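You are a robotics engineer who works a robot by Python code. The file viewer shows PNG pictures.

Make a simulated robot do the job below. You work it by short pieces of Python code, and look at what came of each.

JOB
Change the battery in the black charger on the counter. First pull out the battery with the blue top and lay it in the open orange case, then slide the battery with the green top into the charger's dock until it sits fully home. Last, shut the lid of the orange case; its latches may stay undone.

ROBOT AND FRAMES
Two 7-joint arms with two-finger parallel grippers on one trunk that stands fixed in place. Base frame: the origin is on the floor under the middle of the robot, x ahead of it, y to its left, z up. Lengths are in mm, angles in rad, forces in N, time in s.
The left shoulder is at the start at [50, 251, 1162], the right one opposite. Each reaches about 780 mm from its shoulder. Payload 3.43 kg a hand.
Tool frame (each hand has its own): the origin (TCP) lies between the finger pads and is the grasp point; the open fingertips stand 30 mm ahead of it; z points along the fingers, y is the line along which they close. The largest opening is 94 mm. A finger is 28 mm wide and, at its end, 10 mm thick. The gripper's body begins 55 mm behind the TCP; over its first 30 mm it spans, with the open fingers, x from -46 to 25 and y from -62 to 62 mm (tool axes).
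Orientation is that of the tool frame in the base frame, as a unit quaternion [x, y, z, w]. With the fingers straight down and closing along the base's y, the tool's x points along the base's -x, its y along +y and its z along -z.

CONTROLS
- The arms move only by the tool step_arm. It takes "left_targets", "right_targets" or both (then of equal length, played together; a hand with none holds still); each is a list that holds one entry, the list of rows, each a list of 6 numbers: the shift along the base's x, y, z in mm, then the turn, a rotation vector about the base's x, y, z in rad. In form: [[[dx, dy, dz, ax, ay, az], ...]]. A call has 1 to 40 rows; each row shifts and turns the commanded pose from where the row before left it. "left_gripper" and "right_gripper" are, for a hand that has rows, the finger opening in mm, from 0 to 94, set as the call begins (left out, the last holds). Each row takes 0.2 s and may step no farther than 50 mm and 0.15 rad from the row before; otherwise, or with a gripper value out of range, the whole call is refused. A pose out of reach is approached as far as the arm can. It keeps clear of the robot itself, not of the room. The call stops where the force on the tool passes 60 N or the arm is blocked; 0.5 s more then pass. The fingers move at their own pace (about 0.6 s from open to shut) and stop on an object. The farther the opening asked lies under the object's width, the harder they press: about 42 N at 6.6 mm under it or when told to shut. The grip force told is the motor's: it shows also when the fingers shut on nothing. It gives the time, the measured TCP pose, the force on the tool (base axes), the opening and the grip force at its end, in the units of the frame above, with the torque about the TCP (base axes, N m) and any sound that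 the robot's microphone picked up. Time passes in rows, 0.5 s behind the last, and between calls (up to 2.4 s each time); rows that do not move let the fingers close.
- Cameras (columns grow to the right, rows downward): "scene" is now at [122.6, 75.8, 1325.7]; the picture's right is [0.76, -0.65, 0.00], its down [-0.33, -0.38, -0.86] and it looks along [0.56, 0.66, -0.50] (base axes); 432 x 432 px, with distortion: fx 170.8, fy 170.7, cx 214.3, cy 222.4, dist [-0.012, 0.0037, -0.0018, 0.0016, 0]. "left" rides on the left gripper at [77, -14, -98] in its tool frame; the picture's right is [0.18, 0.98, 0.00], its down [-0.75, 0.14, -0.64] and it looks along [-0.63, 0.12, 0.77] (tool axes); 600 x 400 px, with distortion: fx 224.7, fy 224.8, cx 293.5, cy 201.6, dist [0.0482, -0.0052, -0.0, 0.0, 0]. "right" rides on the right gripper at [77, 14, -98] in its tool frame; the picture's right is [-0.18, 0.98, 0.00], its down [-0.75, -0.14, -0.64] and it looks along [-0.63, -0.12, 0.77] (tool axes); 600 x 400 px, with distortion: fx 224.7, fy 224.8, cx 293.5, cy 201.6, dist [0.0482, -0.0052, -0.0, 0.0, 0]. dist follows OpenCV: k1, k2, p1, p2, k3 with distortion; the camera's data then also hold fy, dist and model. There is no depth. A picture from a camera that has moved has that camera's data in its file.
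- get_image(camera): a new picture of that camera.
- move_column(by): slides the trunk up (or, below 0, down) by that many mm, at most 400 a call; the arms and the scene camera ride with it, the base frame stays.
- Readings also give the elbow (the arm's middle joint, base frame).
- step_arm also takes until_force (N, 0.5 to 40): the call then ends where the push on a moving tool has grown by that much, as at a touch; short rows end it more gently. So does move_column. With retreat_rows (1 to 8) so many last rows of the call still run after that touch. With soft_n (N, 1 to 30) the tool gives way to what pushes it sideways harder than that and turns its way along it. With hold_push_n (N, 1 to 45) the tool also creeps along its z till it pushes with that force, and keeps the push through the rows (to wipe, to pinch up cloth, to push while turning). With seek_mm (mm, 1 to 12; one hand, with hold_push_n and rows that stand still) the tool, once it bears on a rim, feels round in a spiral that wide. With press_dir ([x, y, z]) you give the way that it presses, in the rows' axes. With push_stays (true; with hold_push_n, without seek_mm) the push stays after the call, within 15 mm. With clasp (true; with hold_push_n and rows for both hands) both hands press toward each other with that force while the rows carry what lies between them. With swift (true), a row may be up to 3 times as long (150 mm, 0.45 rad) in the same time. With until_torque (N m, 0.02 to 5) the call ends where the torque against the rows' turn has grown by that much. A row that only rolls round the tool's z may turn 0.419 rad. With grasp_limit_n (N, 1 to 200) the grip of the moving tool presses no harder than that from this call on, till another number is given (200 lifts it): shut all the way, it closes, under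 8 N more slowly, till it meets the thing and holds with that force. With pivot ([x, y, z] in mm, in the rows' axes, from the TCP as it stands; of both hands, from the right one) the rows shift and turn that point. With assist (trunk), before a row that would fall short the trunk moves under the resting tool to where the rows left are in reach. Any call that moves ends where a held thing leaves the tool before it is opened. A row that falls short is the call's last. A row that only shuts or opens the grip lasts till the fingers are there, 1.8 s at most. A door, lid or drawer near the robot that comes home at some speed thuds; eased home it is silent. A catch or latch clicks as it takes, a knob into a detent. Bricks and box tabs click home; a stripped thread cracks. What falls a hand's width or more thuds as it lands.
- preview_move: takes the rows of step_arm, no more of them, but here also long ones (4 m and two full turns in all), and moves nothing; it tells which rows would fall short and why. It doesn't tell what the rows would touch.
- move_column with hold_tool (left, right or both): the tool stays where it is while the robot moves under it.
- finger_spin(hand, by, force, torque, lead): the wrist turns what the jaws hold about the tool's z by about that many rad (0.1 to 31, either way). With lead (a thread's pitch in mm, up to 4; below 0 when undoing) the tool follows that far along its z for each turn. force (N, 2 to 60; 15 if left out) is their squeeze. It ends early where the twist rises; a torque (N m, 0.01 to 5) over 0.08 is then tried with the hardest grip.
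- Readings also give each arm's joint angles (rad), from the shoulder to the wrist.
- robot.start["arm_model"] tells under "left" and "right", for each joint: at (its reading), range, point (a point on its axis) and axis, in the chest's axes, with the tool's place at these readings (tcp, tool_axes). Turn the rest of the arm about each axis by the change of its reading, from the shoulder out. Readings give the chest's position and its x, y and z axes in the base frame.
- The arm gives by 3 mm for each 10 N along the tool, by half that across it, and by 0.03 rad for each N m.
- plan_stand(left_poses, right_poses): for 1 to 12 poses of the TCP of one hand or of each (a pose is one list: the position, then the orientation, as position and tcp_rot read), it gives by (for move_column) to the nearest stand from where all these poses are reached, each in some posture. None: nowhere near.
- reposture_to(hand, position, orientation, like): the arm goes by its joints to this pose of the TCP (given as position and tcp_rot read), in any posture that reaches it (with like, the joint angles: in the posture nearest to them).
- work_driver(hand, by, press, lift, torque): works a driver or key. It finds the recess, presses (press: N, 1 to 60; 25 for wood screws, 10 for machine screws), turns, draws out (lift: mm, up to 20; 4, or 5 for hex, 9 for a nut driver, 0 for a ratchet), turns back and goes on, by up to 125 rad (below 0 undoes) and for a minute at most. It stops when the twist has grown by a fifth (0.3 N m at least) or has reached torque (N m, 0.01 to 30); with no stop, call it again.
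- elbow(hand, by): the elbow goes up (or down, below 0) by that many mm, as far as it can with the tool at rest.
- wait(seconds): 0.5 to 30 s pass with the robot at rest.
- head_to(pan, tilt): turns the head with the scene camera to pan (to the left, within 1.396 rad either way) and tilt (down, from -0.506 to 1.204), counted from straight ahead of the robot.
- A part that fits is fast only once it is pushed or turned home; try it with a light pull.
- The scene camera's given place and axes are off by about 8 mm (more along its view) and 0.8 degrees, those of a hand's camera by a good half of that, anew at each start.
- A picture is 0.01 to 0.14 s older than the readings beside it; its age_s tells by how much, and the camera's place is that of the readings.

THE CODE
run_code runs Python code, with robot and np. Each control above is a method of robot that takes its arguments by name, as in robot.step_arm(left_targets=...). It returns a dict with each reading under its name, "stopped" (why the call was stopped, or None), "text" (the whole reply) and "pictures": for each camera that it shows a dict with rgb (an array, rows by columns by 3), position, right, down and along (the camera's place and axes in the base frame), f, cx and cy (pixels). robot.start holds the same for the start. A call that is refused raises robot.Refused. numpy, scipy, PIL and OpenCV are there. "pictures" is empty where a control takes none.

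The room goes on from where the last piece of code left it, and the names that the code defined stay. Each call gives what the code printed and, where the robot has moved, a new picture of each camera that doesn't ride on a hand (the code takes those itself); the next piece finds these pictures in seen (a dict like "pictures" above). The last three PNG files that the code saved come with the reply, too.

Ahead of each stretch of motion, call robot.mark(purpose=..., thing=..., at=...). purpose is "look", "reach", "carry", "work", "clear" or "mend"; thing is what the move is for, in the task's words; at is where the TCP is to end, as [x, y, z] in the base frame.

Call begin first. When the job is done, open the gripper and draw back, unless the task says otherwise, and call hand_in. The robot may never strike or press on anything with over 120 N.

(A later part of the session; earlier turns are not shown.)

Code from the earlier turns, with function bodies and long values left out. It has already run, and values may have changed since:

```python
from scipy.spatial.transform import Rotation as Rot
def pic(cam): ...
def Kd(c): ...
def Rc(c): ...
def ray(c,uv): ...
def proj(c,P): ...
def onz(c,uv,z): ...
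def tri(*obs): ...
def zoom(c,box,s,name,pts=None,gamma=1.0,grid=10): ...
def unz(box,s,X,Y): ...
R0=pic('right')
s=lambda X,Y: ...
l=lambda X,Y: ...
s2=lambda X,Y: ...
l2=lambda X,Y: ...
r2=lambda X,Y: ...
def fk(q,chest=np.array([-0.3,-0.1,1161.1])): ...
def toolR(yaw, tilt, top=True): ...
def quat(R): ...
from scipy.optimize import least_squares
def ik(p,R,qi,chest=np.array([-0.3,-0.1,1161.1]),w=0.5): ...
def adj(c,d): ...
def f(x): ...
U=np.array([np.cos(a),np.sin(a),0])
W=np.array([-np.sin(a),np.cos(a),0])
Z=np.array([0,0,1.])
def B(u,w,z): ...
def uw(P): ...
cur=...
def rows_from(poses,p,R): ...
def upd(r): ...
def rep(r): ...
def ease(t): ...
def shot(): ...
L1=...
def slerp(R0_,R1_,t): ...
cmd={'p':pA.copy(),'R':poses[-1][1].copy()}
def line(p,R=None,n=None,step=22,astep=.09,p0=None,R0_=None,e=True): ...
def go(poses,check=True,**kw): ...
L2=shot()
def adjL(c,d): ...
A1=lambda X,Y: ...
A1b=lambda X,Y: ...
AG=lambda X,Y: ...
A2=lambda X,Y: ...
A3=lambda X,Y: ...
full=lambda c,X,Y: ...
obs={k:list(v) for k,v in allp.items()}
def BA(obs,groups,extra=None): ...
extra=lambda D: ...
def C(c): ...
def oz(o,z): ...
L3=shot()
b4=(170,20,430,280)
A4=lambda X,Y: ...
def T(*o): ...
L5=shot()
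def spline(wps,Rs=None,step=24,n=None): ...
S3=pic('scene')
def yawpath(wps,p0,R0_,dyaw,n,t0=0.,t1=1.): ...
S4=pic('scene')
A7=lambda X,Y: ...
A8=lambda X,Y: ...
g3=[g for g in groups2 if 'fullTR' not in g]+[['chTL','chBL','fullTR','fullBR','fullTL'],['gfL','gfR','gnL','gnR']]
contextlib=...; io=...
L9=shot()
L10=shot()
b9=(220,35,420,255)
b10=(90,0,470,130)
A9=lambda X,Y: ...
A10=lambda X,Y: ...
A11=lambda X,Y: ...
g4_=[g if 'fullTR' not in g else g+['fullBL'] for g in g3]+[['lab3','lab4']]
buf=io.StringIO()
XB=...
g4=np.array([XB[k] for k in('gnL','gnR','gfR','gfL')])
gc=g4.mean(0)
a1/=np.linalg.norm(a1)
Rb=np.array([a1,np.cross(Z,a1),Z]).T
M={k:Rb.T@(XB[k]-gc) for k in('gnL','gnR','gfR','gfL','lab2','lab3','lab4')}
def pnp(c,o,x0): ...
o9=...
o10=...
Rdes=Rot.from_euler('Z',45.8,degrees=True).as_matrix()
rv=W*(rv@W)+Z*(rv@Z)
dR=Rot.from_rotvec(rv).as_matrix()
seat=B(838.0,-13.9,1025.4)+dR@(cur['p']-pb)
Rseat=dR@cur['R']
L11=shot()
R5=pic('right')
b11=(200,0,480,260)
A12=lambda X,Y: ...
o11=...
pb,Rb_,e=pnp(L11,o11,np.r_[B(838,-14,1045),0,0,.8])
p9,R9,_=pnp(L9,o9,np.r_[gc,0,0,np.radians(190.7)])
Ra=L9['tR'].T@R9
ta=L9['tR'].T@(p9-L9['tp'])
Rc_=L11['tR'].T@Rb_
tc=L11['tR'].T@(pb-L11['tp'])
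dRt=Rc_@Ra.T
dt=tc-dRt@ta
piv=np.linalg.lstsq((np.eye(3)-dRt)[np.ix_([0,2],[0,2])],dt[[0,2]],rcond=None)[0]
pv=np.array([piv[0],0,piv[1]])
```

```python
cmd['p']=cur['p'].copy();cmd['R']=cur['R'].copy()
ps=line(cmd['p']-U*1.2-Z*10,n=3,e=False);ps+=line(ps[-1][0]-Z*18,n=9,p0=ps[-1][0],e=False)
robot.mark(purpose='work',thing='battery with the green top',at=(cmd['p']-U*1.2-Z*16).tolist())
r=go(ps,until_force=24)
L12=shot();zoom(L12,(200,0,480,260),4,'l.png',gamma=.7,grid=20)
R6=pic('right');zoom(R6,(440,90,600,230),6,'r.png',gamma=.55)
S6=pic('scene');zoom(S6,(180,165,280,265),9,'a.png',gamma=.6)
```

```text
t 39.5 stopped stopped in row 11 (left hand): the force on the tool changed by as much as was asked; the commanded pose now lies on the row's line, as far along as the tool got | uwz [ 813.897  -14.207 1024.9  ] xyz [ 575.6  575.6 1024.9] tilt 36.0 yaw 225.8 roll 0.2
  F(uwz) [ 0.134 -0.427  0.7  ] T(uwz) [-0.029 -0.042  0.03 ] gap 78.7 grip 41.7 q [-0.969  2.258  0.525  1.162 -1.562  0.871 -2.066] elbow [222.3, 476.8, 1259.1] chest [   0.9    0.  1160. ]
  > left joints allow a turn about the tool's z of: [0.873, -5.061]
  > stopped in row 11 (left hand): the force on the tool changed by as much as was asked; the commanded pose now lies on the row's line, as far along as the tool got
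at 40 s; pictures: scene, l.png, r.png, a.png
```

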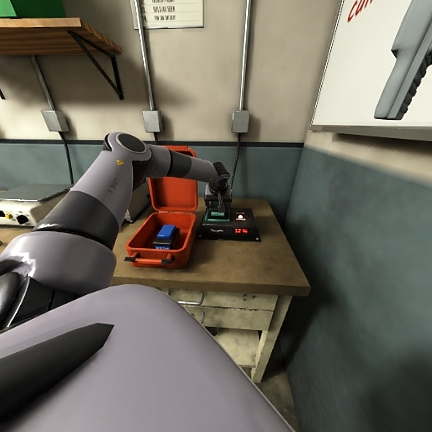

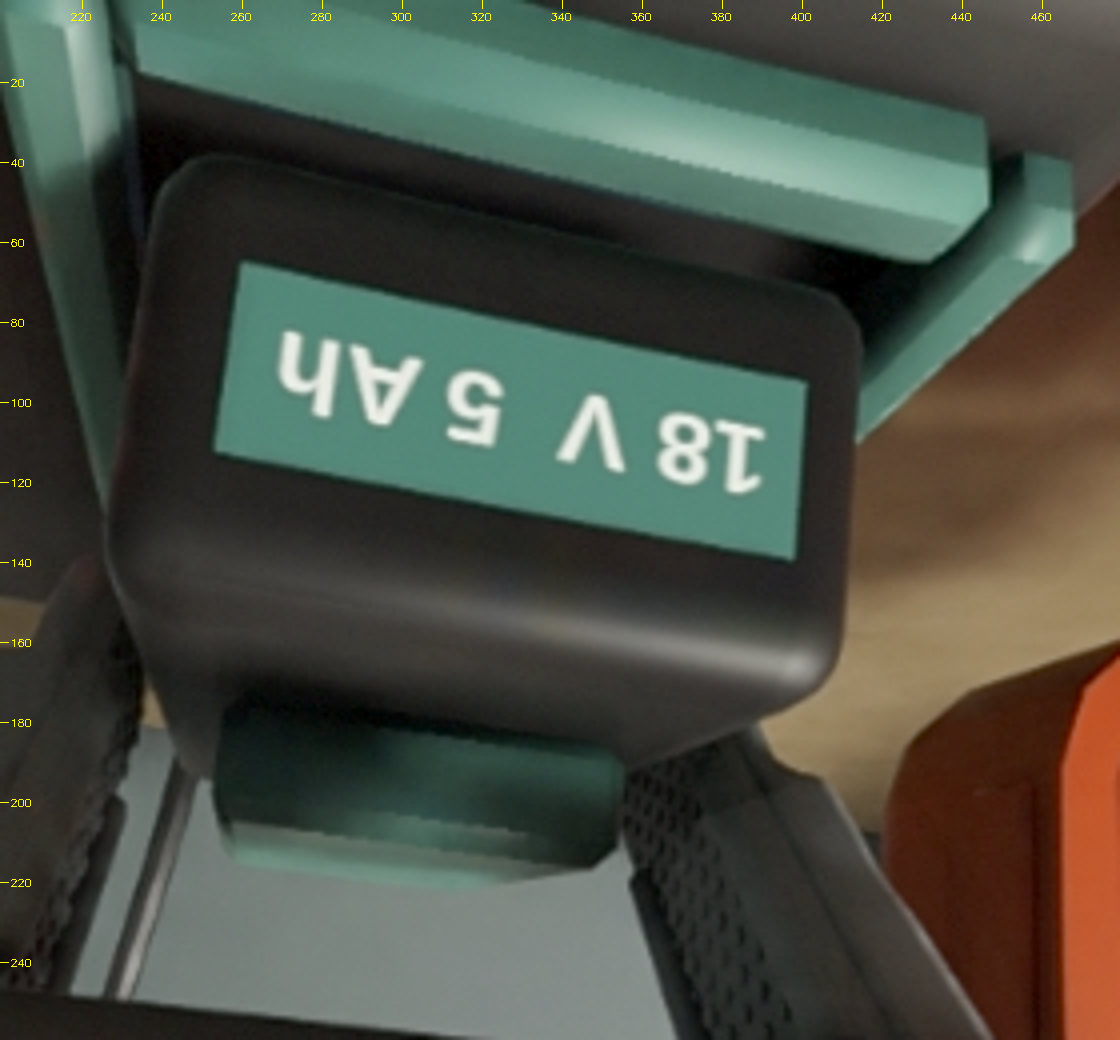

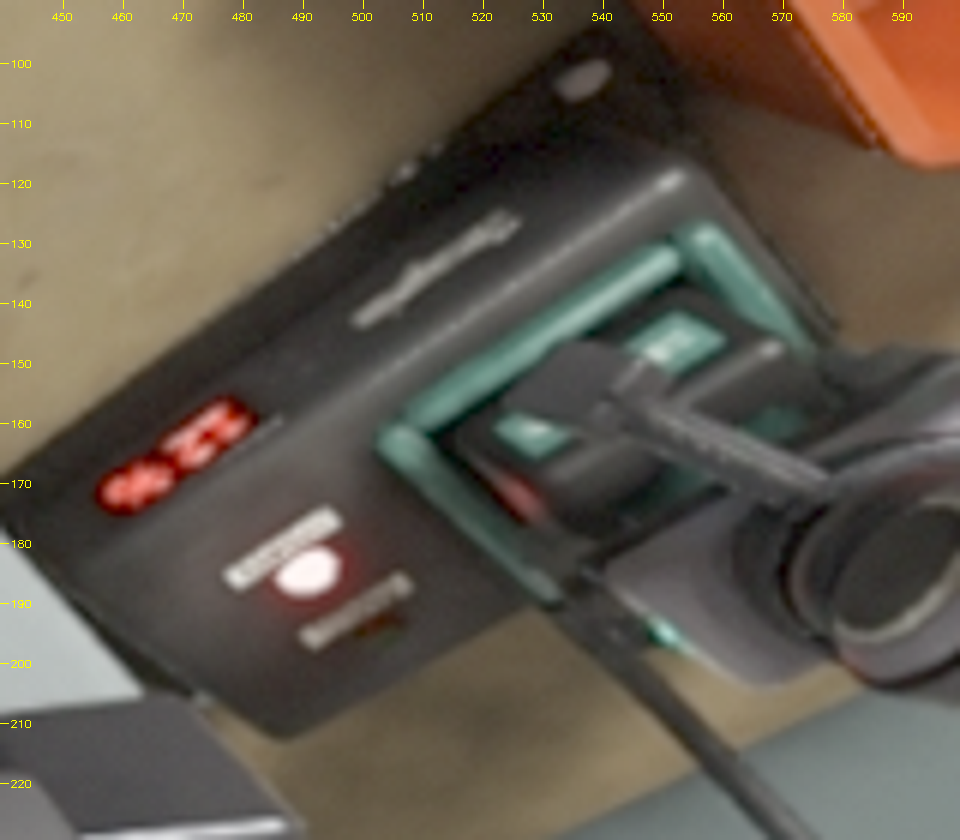

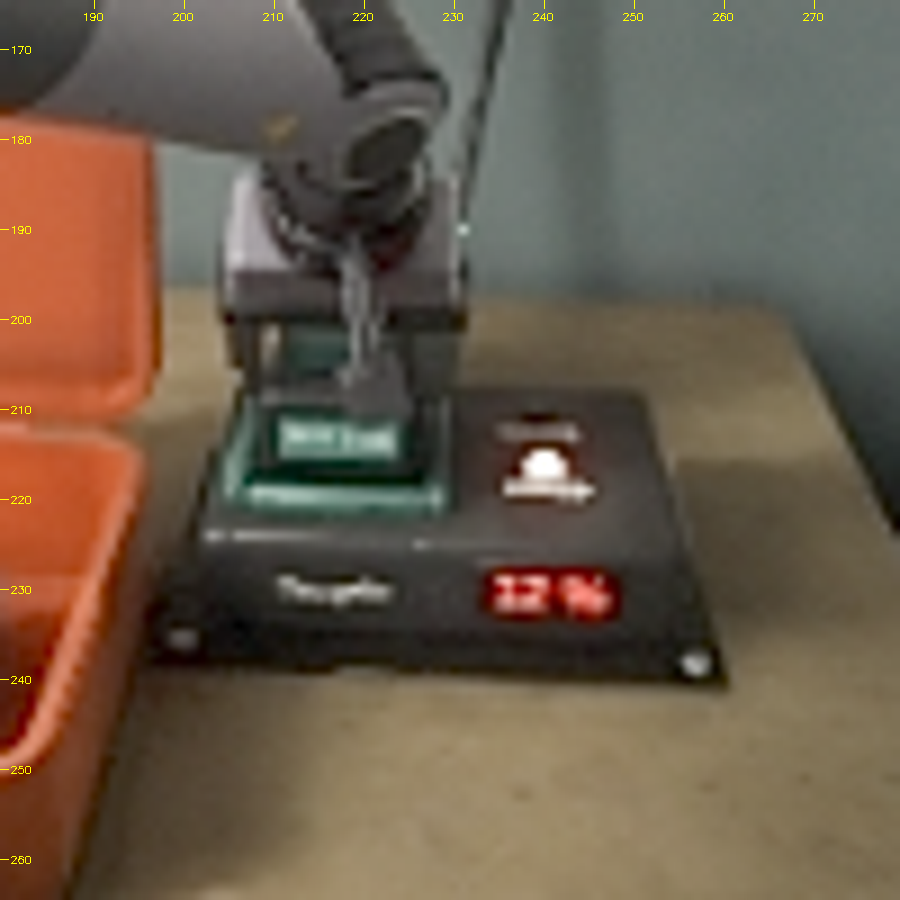

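```python
A13=lambda X,Y:(L12,unz(b11,4,X,Y))
o12=dict(lab1=A13(241,260),lab2=A13(807,383),lab3=A13(796,560),lab4=A13(214,450),gfL=A13(232,823),gfR=A13(600,868),gnL=A13(238,864),gnR=A13(465,888))
pb,Rb_,e=pnp(L12,o12,np.r_[B(838,-14,1035),0,0,.8])
print(uw(pb),Rot.from_matrix(Rb_).as_euler('ZYX',degrees=True),e,'in tool',L12['tR'].T@(pb-L12['tp']))
for x in(-64.2,49.2):
    for y in(-37,37): print('bottom',uw(pb+Rb_@np.array([x,y,-61])))
for z in (976,972):
    print(z,[oz(A13(*xy),z).round(1) for xy in[(137,68),(920,262),(1030,260),(860,435),(985,120)]])
print(T(A12(920,186),A13(920,262),A11(985,78)),T(A12(1030,184),A13(1030,260)))
print(r['text'])
```

```text
[ 841.441  -14.448 1030.407] [45.832  6.888  0.195] 2.2791923240495464 in tool [-25.516  -0.104  11.746]
bottom [770.267 -51.032 977.422]
bottom [770.514  22.967 977.672]
bottom [882.848 -51.362 963.823]
bottom [883.095  22.637 964.073]
976 [array([764.5, -53.1, 976. ]), array([766.5,  24.3, 976. ]), array([764.1,  33.9, 976. ]), array([790.6,  35.3, 976. ]), array([753.1,  19.5, 976. ])]
972 [array([767.8, -54.1, 972. ]), array([769.9,  27.1, 972. ]), array([767.4,  37.2, 972. ]), array([795.2,  38.6, 972. ]), array([755.9,  22. , 972. ])]
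(array([767.672,  25.723, 973.93 ]), [0.5, 0.5, 0.2]) (array([760.347,  30.673, 980.372]), [0.4, 0.4])
time_s: 39.5
left_position: [575.6, 575.6, 1024.9]
left_tcp_rot: [-0.369, 0.876, 0.122, 0.284]
left_force: [0.4, -0.2, 0.7]
left_wrist_torque: [0.01, -0.05, 0.03]
left_finger_gap: 78.7
left_gripper_force: 41.7
left_joint angles: [-0.969, 2.258, 0.525, 1.162, -1.562, 0.871, -2.066]
left_elbow: [222.3, 476.8, 1259.1]
right_position: [276.1, 49.2, 1357.4]
right_tcp_rot: [0.0, 1.0, 0.001, 0.0]
right_force: [0.3, 0.6, -0.5]
right_wrist_torque: [-0.03, -0.02, 0.01]
right_finger_gap: 94.1
right_gripper_force: 0.1
right_joint angles: [2.578, -0.12, -1.503, 0.955, -0.641, 2.014, -1.801]
right_elbow: [203.5, -197.7, 1407.7]
left joints allow a turn about the tool's z of: [0.873, -5.061]
trunk travel left (down, up): [-377.0, 55.0]
chest position: [0.9, 0.0, 1160.0]
chest axes: [[1.0, 0.0, 0.0], [0.0, 1.0, 0.0001], [0.0, -0.0001, 1.0]]
head pan, tilt: [0.869, 0.529]
stopped in row 11 (left hand): the force on the tool changed by as much as was asked; the commanded pose now lies on the row's line, as far along as the tool got
at 40 s; pictures: none, as the robot has not moved
```

```python
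cmd['p']=cur['p'].copy();cmd['R']=cur['R'].copy()
p1=cmd['p']+U*3.6+W*0.3
ps=line(p1,n=2,e=False)
E=B(886.6,-14,964)
for i in range(1,6):
    Ri=Rot.from_rotvec(-W*np.radians(6.9)*i/5).as_matrix();ps.append((E+Ri@(p1-E)+U*0.8*i/5,Ri@cmd['R']))
end=ps[-1][0].copy();print(uw(end))
ps+=line(end-Z*8,n=4,p0=end,R0_=ps[-1][1],e=False)
robot.mark(purpose='work',thing='battery with the green top',at=end.tolist())
r=go(ps,until_force=18)
L13=shot();zoom(L13,b11,4,'l.png',gamma=.7,grid=20)
R6=pic('right');zoom(R6,(440,90,600,230),6,'r.png',gamma=.55)
S6=pic('scene');zoom(S6,(180,165,280,265),9,'a.png',gamma=.6)
```

```text
[ 811.482  -13.907 1016.157]
t 41.5 stopped stopped in row 8 (left hand): the force on the tool changed by as much as was asked; the commanded pose now lies on the row's line, as far along as the tool got | uwz [ 815.125  -12.743 1026.8  ] xyz [ 575.4  577.5 1026.8] tilt 41.1 yaw 226.1 roll 0.2
  F(uwz) [-0.553  0.717 -2.7  ] T(uwz) [ 0.007  0.021 -0.02 ] gap 78.7 grip 42.0 q [-0.929  2.258  0.459  1.243 -1.703  0.812 -1.909] elbow [215.1, 474.2, 1263.0] chest [   1.1    0.2 1160.1]
  > left joints allow a turn about the tool's z of: [1.047, -4.887]
  > stopped in row 8 (left hand): the force on the tool changed by as much as was asked; the commanded pose now lies on the row's line, as far along as the tool got
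at 42 s; pictures: scene, l.png, r.png, a.png
```

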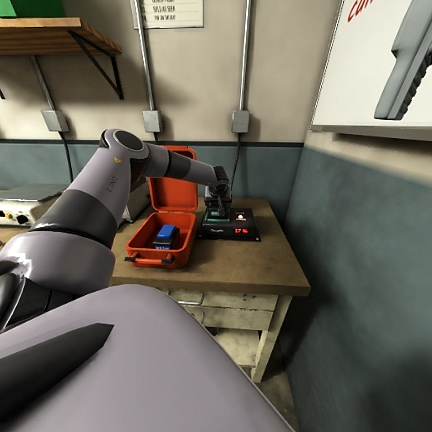

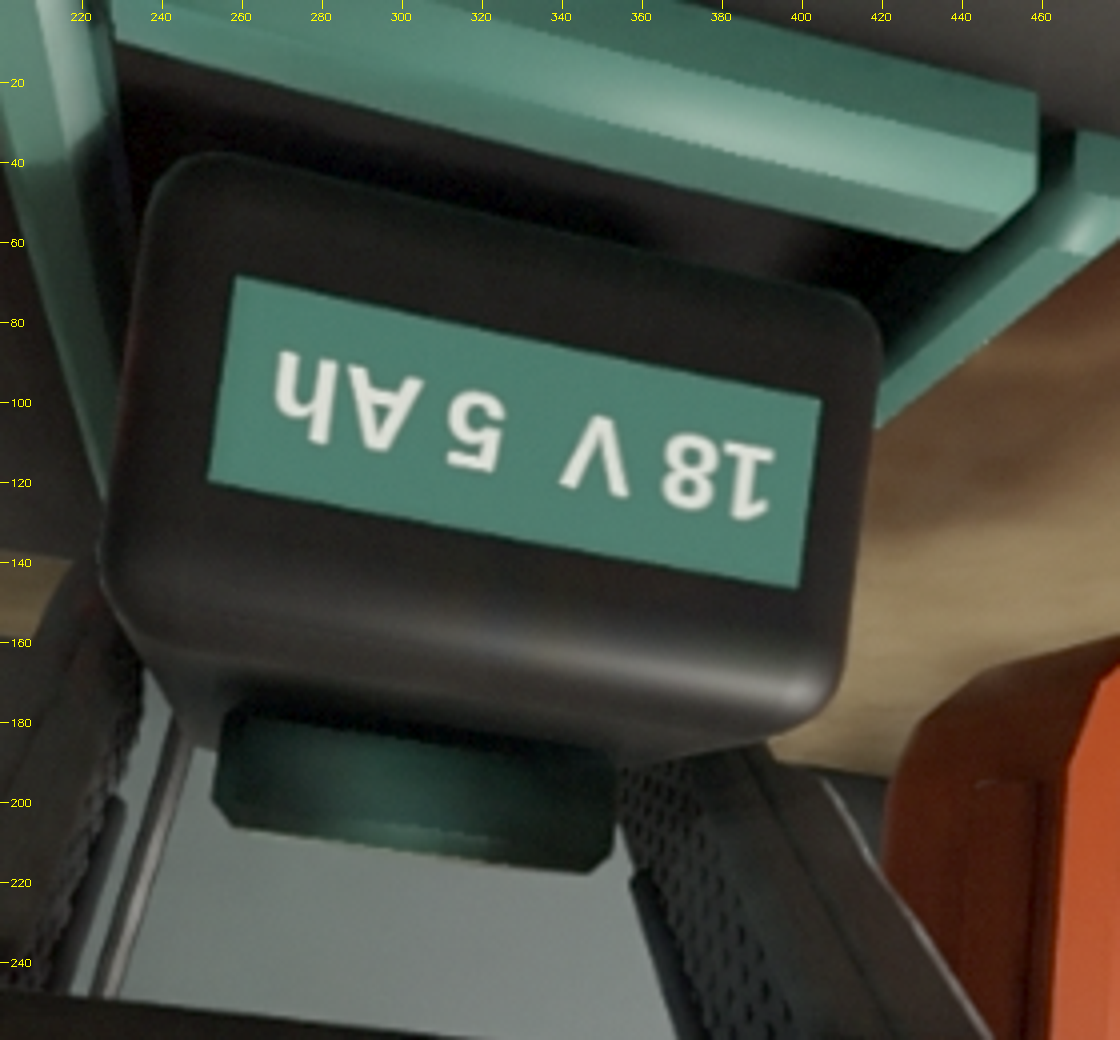

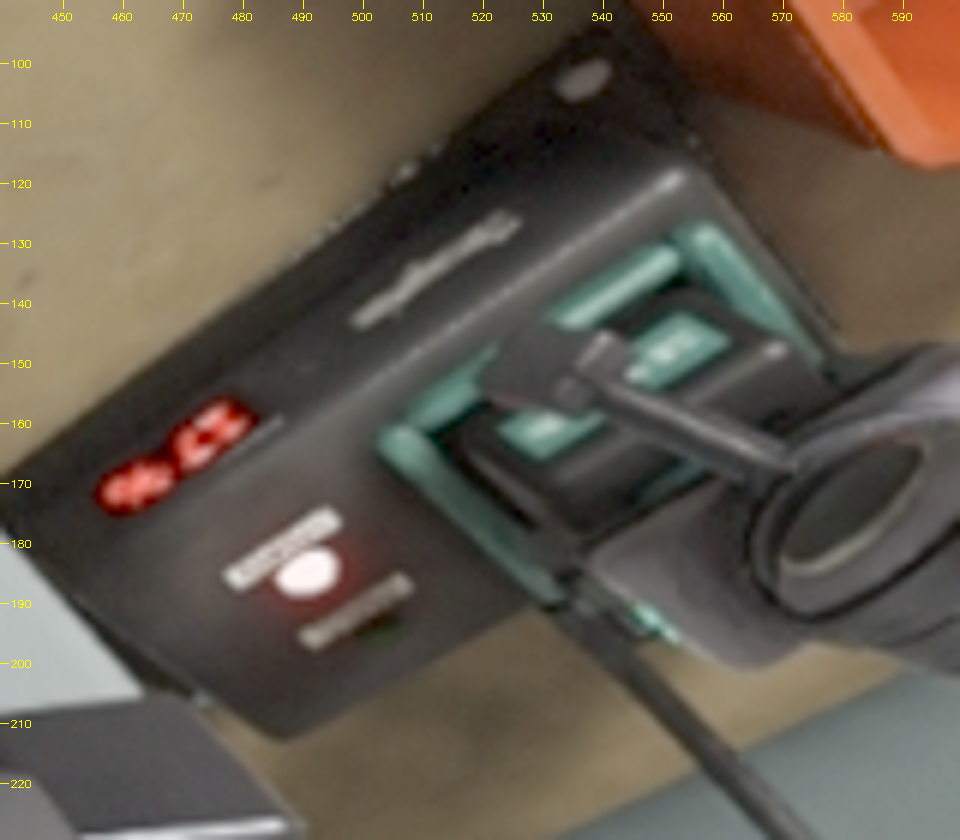

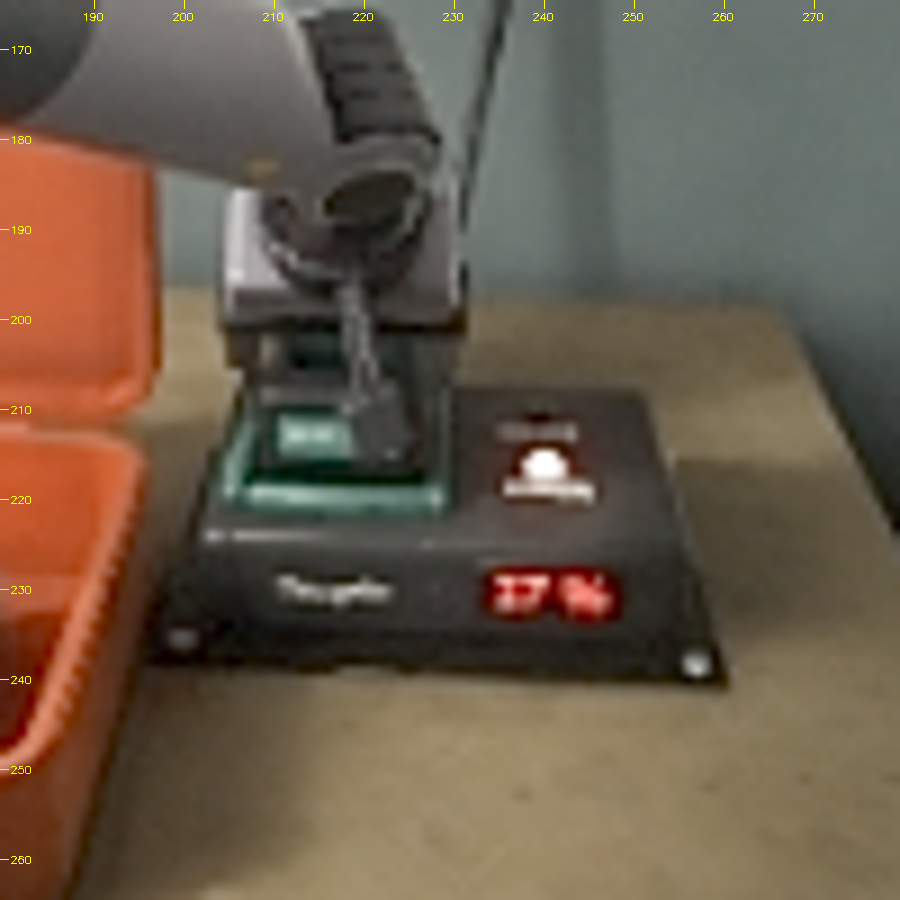

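```python
A14=lambda X,Y:(L13,unz(b11,4,X,Y))
o13=dict(lab1=A14(236,275),lab2=A14(821,401),lab3=A14(799,589),lab4=A14(208,480),gfL=A14(232,826),gfR=A14(592,874))
pb,Rb_,e=pnp(L13,o13,np.r_[B(838,-14,1035),0,0,.8])
print(uw(pb),Rot.from_matrix(Rb_).as_euler('ZYX',degrees=True),e,'in tool',L13['tR'].T@(pb-L13['tp']))
for x in(-64.2,49.2):
    for y in(-37,37): print('bottom',uw(pb+Rb_@np.array([x,y,-61])))
print('collar inner top corner',T(A11(985,78),A12(920,186),A13(920,262),A14(962,250),A1b(232,590)))
for z in (976,974,972):
    print(z,'L13',[oz(A14(*xy),z).round(1) for xy in[(115,38),(962,250),(1003,216)]],'L1',[oz(A1b(*xy),z).round(1) for xy in[(232,590),(718,711),(460,648)]])
print('blue label top',[oz(A1b(*xy),993.5).round(1) for xy in[(307,549),(692,635)]],'bottom',[oz(A1b(*xy),973.4).round(1) for xy in[(305,587),(672,662)]])
zoom(L1,(255,60,355,115),11,'a.png',gamma=.5)
zoom(L2,(235,90,365,140),9,'r.png',gamma=.45)
zoom(L13,(190,0,500,140),4,'l.png',gamma=.4,grid=20)
```

```text
[ 843.701  -12.734 1030.397] [46.866  7.684  0.672] 2.42265126773313 in tool [-23.909  -0.024  16.059]
bottom [772.421 -50.097 978.102]
bottom [771.418  23.891 978.963]
bottom [884.79  -48.398 962.94 ]
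bottom [883.787  25.59  963.801]
collar inner top corner (array([768.055,  25.784, 973.939]), [0.4, 0.8, 0.2, 1.1, 1.5])
976 L13 [array([764.6, -53. , 976. ]), array([766.1,  25.4, 976. ]), array([762.1,  25.9, 976. ])] L1 [array([769. ,  24.6, 976. ]), array([765.9, -52.3, 976. ]), array([767.5, -10.7, 976. ])]
974 L13 [array([766.5, -53.6, 974. ]), array([768.1,  27. , 974. ]), array([763.9,  27.5, 974. ])] L1 [array([769.2,  24.8, 974. ]), array([766.1, -52.8, 974. ]), array([767.7, -10.8, 974. ])]
972 L13 [array([768.4, -54.1, 972. ]), array([770.1,  28.6, 972. ]), array([765.8,  29.1, 972. ])] L1 [array([769.4,  24.9, 972. ]), array([766.3, -53.2, 972. ]), array([767.9, -10.9, 972. ])]
blue label top [array([773.9,  14. , 993.5]), array([773.1, -42.2, 993.5])] bottom [array([771.7,  14. , 973.4]), array([771.7, -44. , 973.4])]
at 42 s; pictures: a.png, r.png, l.png
```

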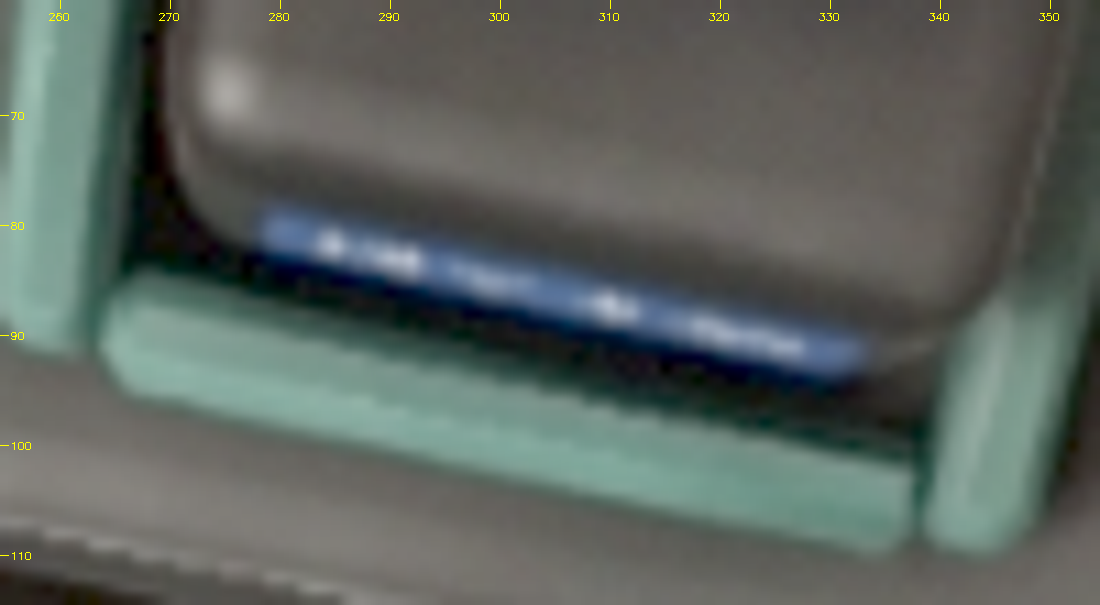

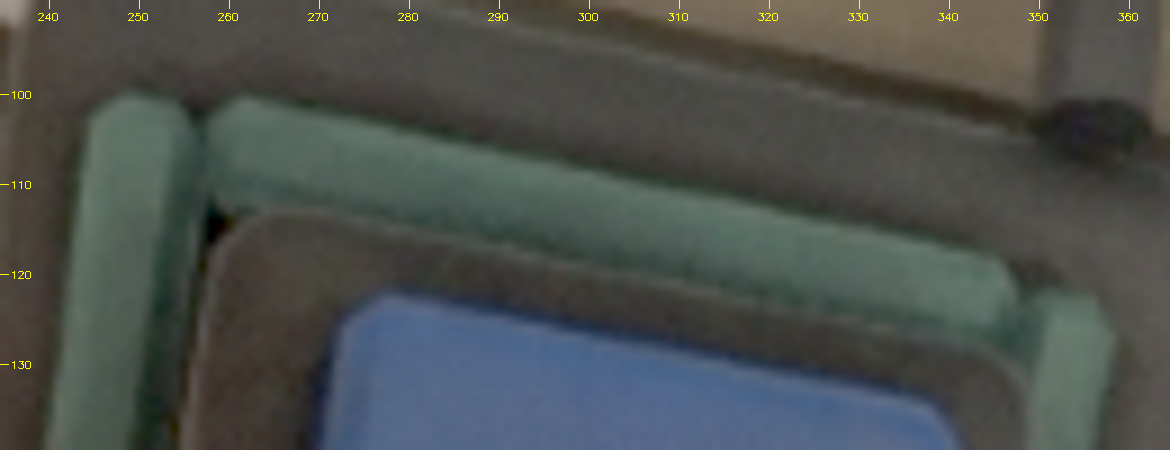

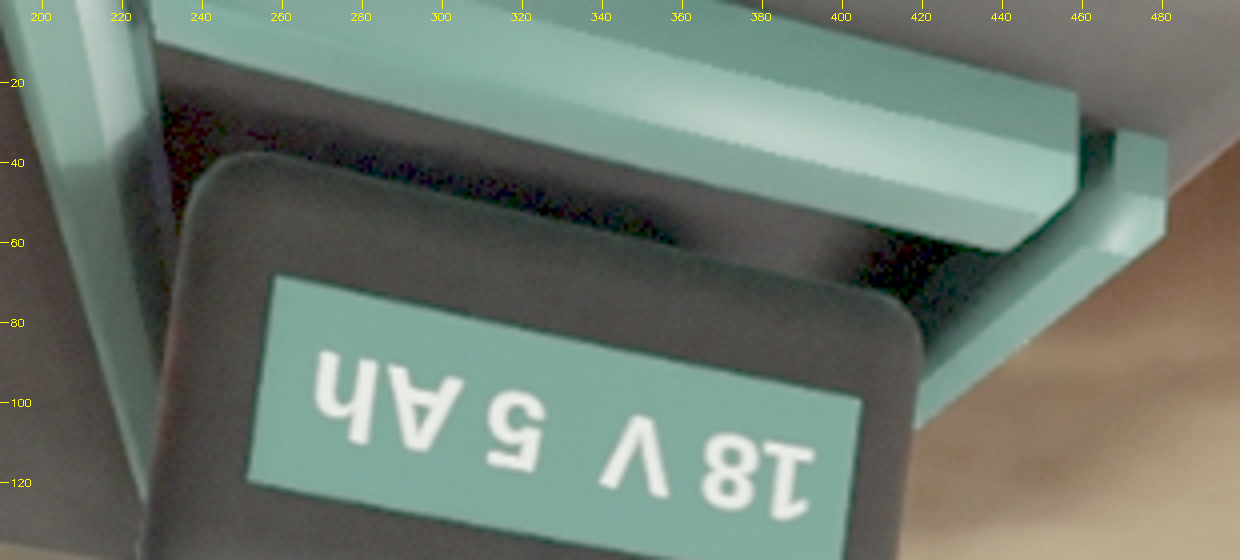

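```python
cmd['p']=cur['p'].copy();cmd['R']=cur['R'].copy()
tgt=cmd['p']+U*7-W*1.3
robot.mark(purpose='mend',thing='battery with the green top',at=(cmd['p']+U*3-W*.6).tolist())
r=go(line(tgt,n=5,e=False),until_force=8)
L14=shot();zoom(L14,b11,4,'l.png',gamma=.7,grid=20)
```

```text
t 43.0 stopped None | uwz [ 823.007  -15.002 1024.8  ] xyz [ 582.5  581.6 1024.8] tilt 41.1 yaw 226.1 roll 0.2
  F(uwz) [-0.352  0.077 -4.9  ] T(uwz) [-0.022 -0.035  0.02 ] gap 78.7 grip 42.6 q [-0.958  2.271  0.473  1.197 -1.674  0.803 -1.941] elbow [225.7, 472.9, 1261.9] chest [   1.2    0.5 1160.3]
  > left joints allow a turn about the tool's z of: [1.047, -4.887]
at 43 s; pictures: scene, l.png
```

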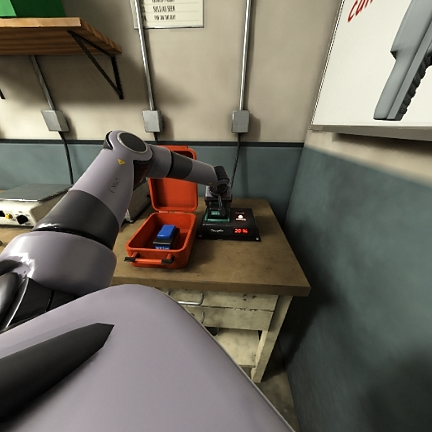

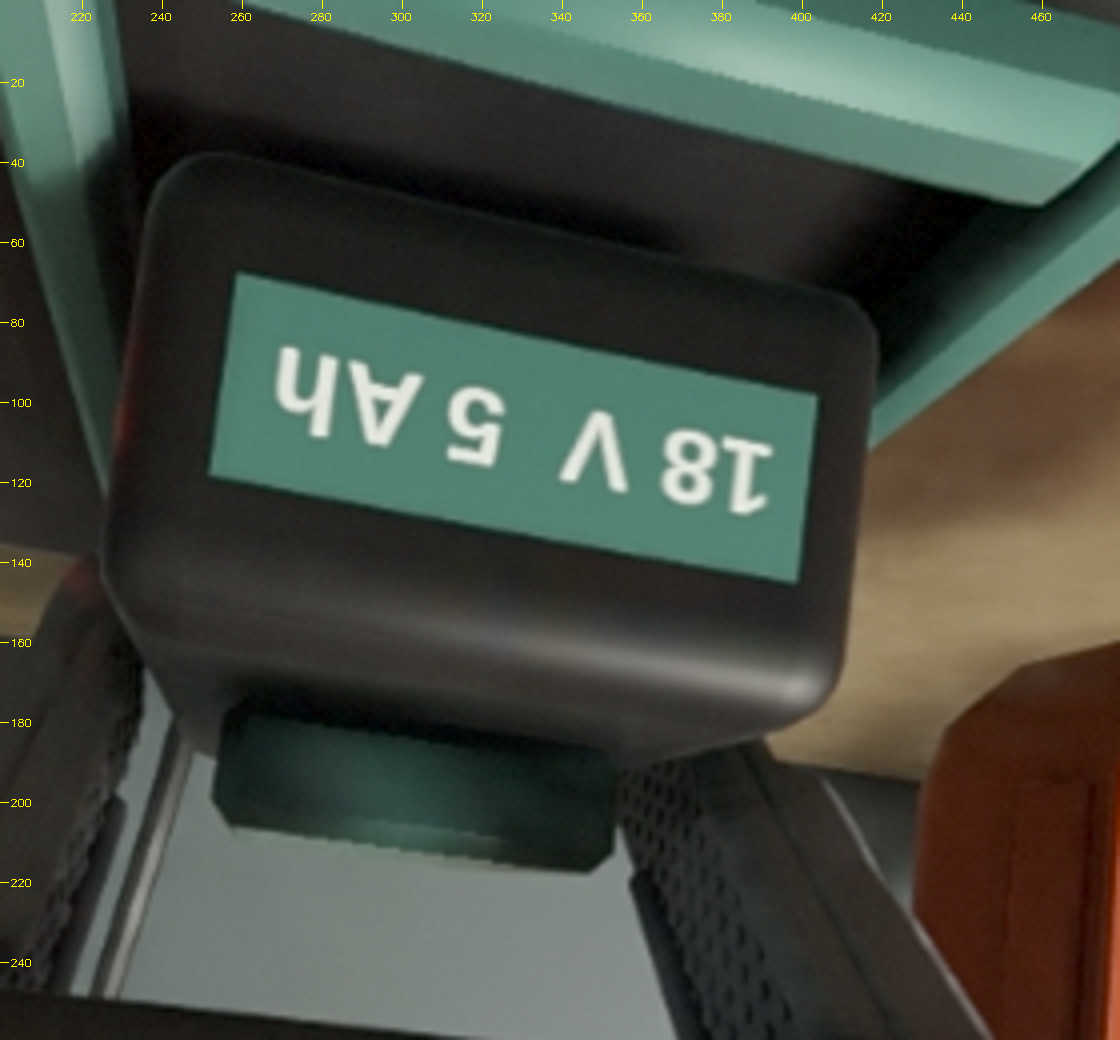

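```python
A15=lambda X,Y:(L14,unz(b11,4,X,Y))
o14=dict(lab1=A15(237,271),lab2=A15(818,396),lab3=A15(797,582),lab4=A15(209,474),gfL=A15(232,826),gfR=A15(592,873))
pb,Rb_,e=pnp(L14,o14,np.r_[B(838,-14,1035),0,0,.8])
print(uw(pb),Rot.from_matrix(Rb_).as_euler('ZYX',degrees=True),e,'in tool',L14['tR'].T@(pb-L14['tp']))
for x in(-64.2,49.2):
    for y in(-37,37): print('bottom',uw(pb+Rb_@np.array([x,y,-61])))
print('collar',[oz(A15(*xy),974).round(1) for xy in[(1040,205),(255,3)]])
bR3=(480,110,600,230);AR=lambda X,Y:(R0,unz(bR3,8,X,Y))
print('rear collar from right cam',[oz(AR(*xy),975).round(1) for xy in[(450,625),(790,435)]],[oz(AR(*xy),965).round(1) for xy in[(450,590),(760,420)]],'front',[oz(AR(*xy),974).round(1) for xy in[(245,415),(585,200)]])
print('rear collar L2',[oz((L2,unz((235,90,365,140),9,*xy)),965).round(1) for xy in[(220,207),(290,210)]],[oz((L2,unz((235,90,365,140),9,*xy)),974).round(1) for xy in[(230,170),(990,310),(250,100),(990,258)]])
R7=pic('right');zoom(R7,bR3,8,'r.png',gamma=.55)
S7=pic('scene');zoom(S7,(180,165,280,265),9,'a.png',gamma=.6)
```

```text
[ 849.52   -13.28  1027.956] [46.633  6.569  0.292] 2.2130459529202255 in tool [-22.062   1.69   15.043]
bottom [779.151 -50.749 974.515]
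bottom [778.376  23.246 974.889]
bottom [891.799 -49.504 961.542]
bottom [891.025  24.491 961.916]
collar [array([765.5,  26.3, 974. ]), array([764.3, -41.9, 974. ])]
rear collar from right cam [array([897.3, -60.4, 975. ]), array([898.7,  22.4, 975. ])] [array([896.7, -53. , 965. ]), array([900.4,  22.6, 965. ])] front [array([765.5, -55.2, 974. ]), array([768.9,  24.5, 974. ])]
rear collar L2 [array([894.1,  25.3, 965. ]), array([895.1,  18.2, 965. ])] [array([895.9,  24. , 974. ]), array([896.5, -54.5, 974. ]), array([902.6,  22.9, 974. ]), array([901.5, -53.5, 974. ])]
at 43 s; pictures: r.png, a.png
```

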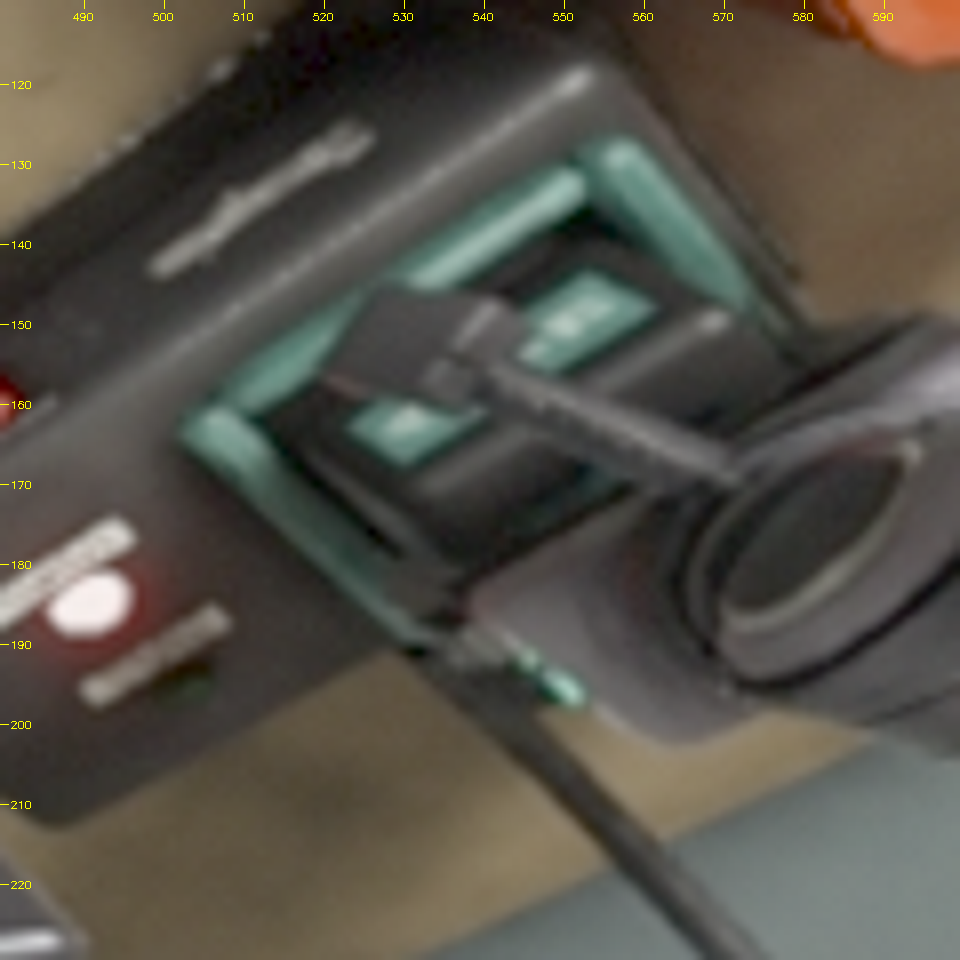

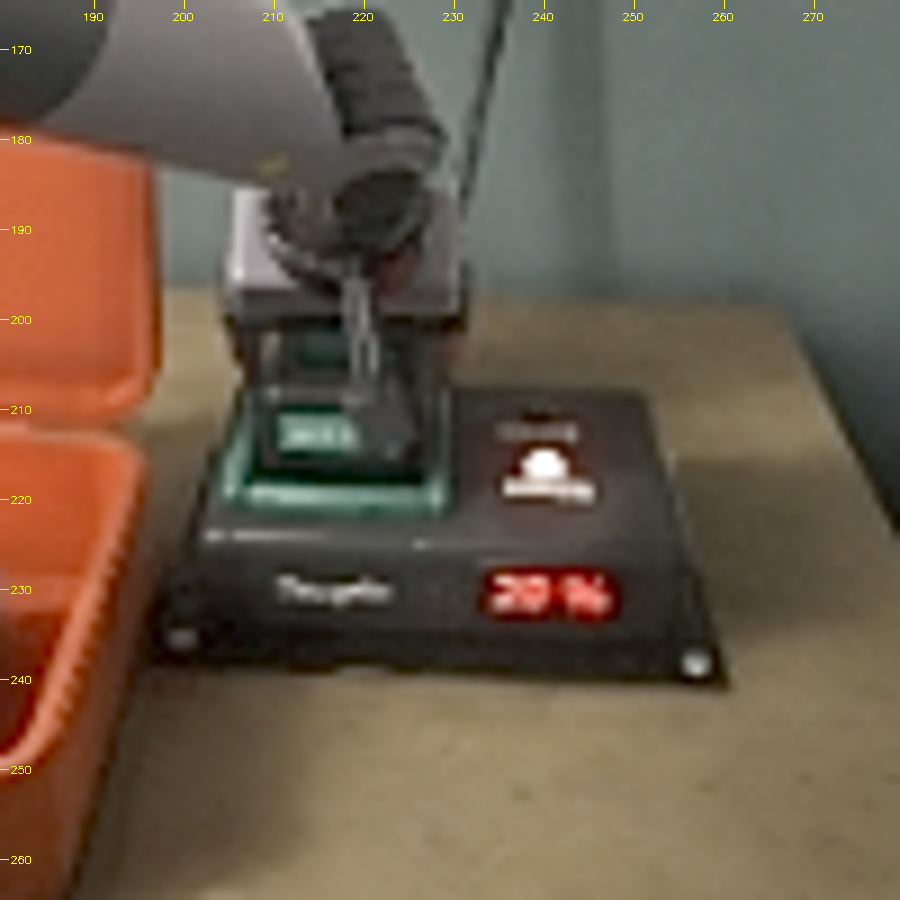

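```python
cmd['p']=cur['p'].copy();cmd['R']=cur['R'].copy()
p0=cmd['p'].copy()
ps=line(p0-U*2-Z*3.5,n=2,e=False);ps+=line(p0-U*6-Z*7.5+W*.4,n=3,p0=ps[-1][0],e=False);ps+=line(ps[-1][0]-Z*12,n=6,p0=ps[-1][0],e=False)
robot.mark(purpose='work',thing='battery with the green top',at=(p0-U*6-Z*7).tolist())
r=go(ps,until_force=22)
L15=shot();zoom(L15,b11,4,'l.png',gamma=.7,grid=20)
R7=pic('right');zoom(R7,bR3,8,'r.png',gamma=.55)
S7=pic('scene');zoom(S7,(180,165,280,265),9,'a.png',gamma=.6)
```

```text
t 46.1 stopped stopped in row 11 (left hand): the force on the tool changed by as much as was asked; the commanded pose now lies on the row's line, as far along as the tool got | uwz [ 817.457  -16.885 1019.3  ] xyz [ 580.   576.3 1019.3] tilt 41.1 yaw 226.0 roll 0.1
  F(uwz) [ 2.042 -0.531  1.6  ] T(uwz) [-0.023 -0.077 -0.04 ] gap 78.7 grip 41.9 q [-0.956  2.271  0.456  1.225 -1.698  0.787 -1.899] elbow [225.7, 472.9, 1261.9] chest [   0.8    0.1 1160.2]
  > left joints allow a turn about the tool's z of: [1.047, -4.887]
  > stopped in row 11 (left hand): the force on the tool changed by as much as was asked; the commanded pose now lies on the row's line, as far along as the tool got
at 46 s; pictures: scene, l.png, r.png, a.png
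```

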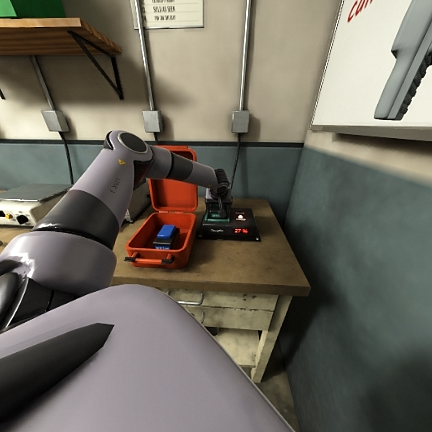

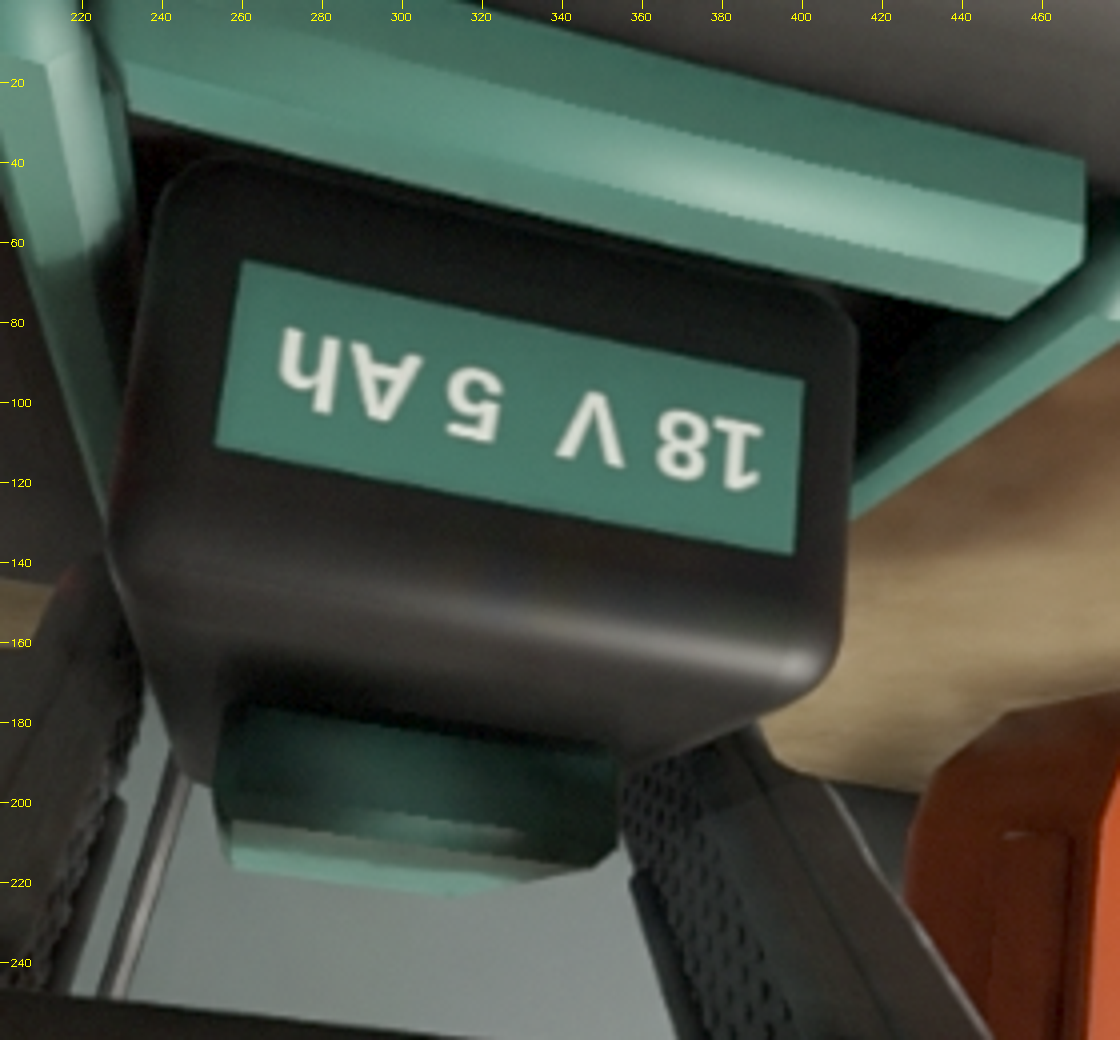

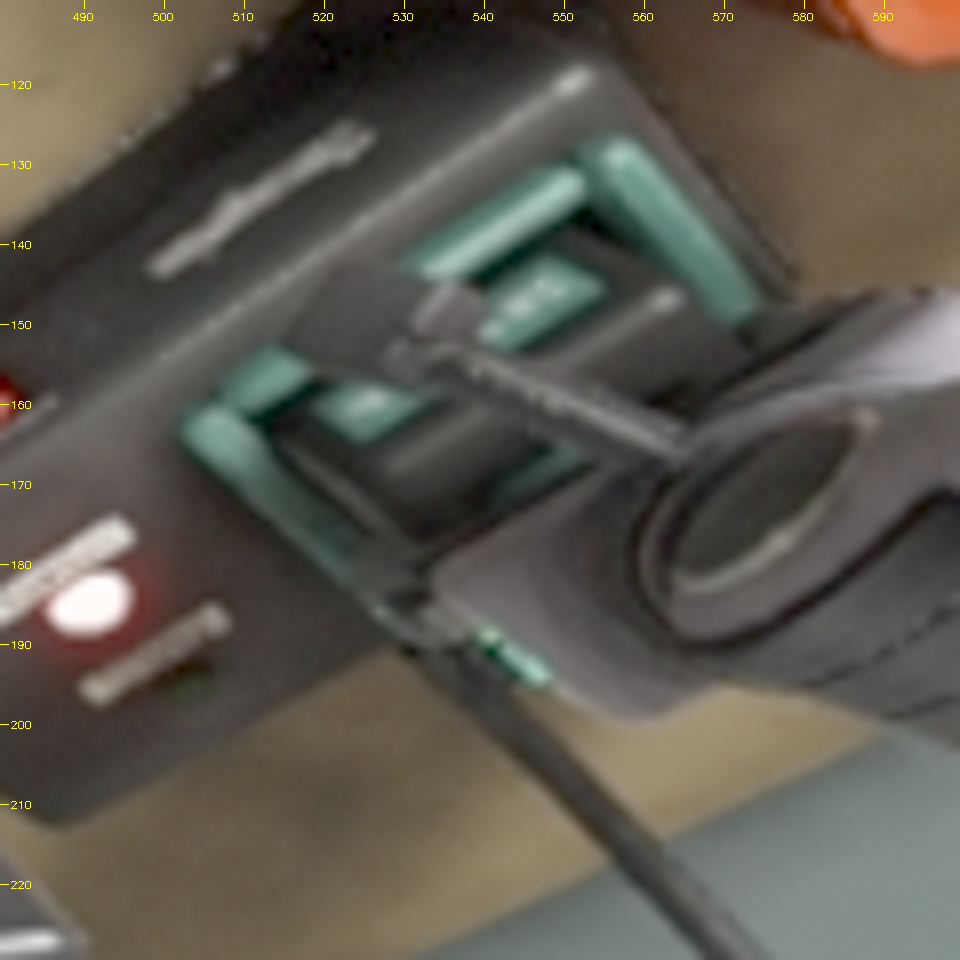

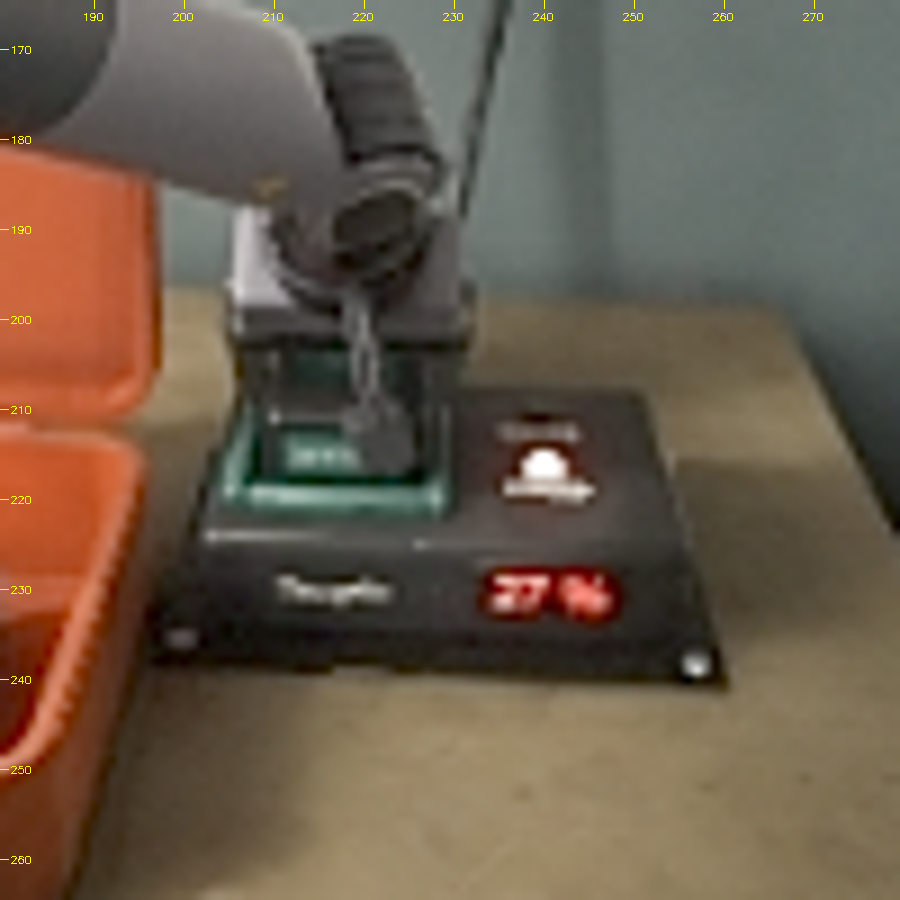

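```python
A16=lambda X,Y:(L15,unz(b11,4,X,Y))
o15=dict(lab1=A16(243,259),lab2=A16(805,381),lab3=A16(794,555),lab4=A16(215,445),gfL=A16(232,820),gfR=A16(600,867),gnL=A16(237,868),gnR=A16(460,894))
pb,Rb_,e=pnp(L15,o15,np.r_[B(838,-14,1035),0,0,.8])
print(uw(pb),Rot.from_matrix(Rb_).as_euler('ZYX',degrees=True),e,'in tool',L15['tR'].T@(pb-L15['tp']))
for x in(-64.2,49.2):
    for y in(-37,37): print('bottom',uw(pb+Rb_@np.array([x,y,-61])))
print('collar',[oz(A16(*xy),974).round(1) for xy in[(1010,317),(130,108)]])
# lid, as seen so far
for c,nm in((L2,'a.png'),(L10,'l.png')): zoom(c,(0,60,240,300) if c is L2 else (400,0,600,400),4 if c is L2 else 3,nm,gamma=.6,grid=20)
zoom(S4 if False else S3,(135,135,205,225),11,'r.png',gamma=.9)
```

```text
[ 843.052  -16.596 1025.123] [45.806  0.879 -0.072] 2.0384360874896856 in tool [-23.111   0.279  12.445]
bottom [777.8   -53.453 965.162]
bottom [778.049  20.547 965.069]
bottom [891.186 -53.836 963.422]
bottom [891.435  20.164 963.329]
collar [array([766.5,  25.8, 974. ]), array([765.2, -53.9, 974. ])]
at 46 s; pictures: a.png, l.png, r.png
```

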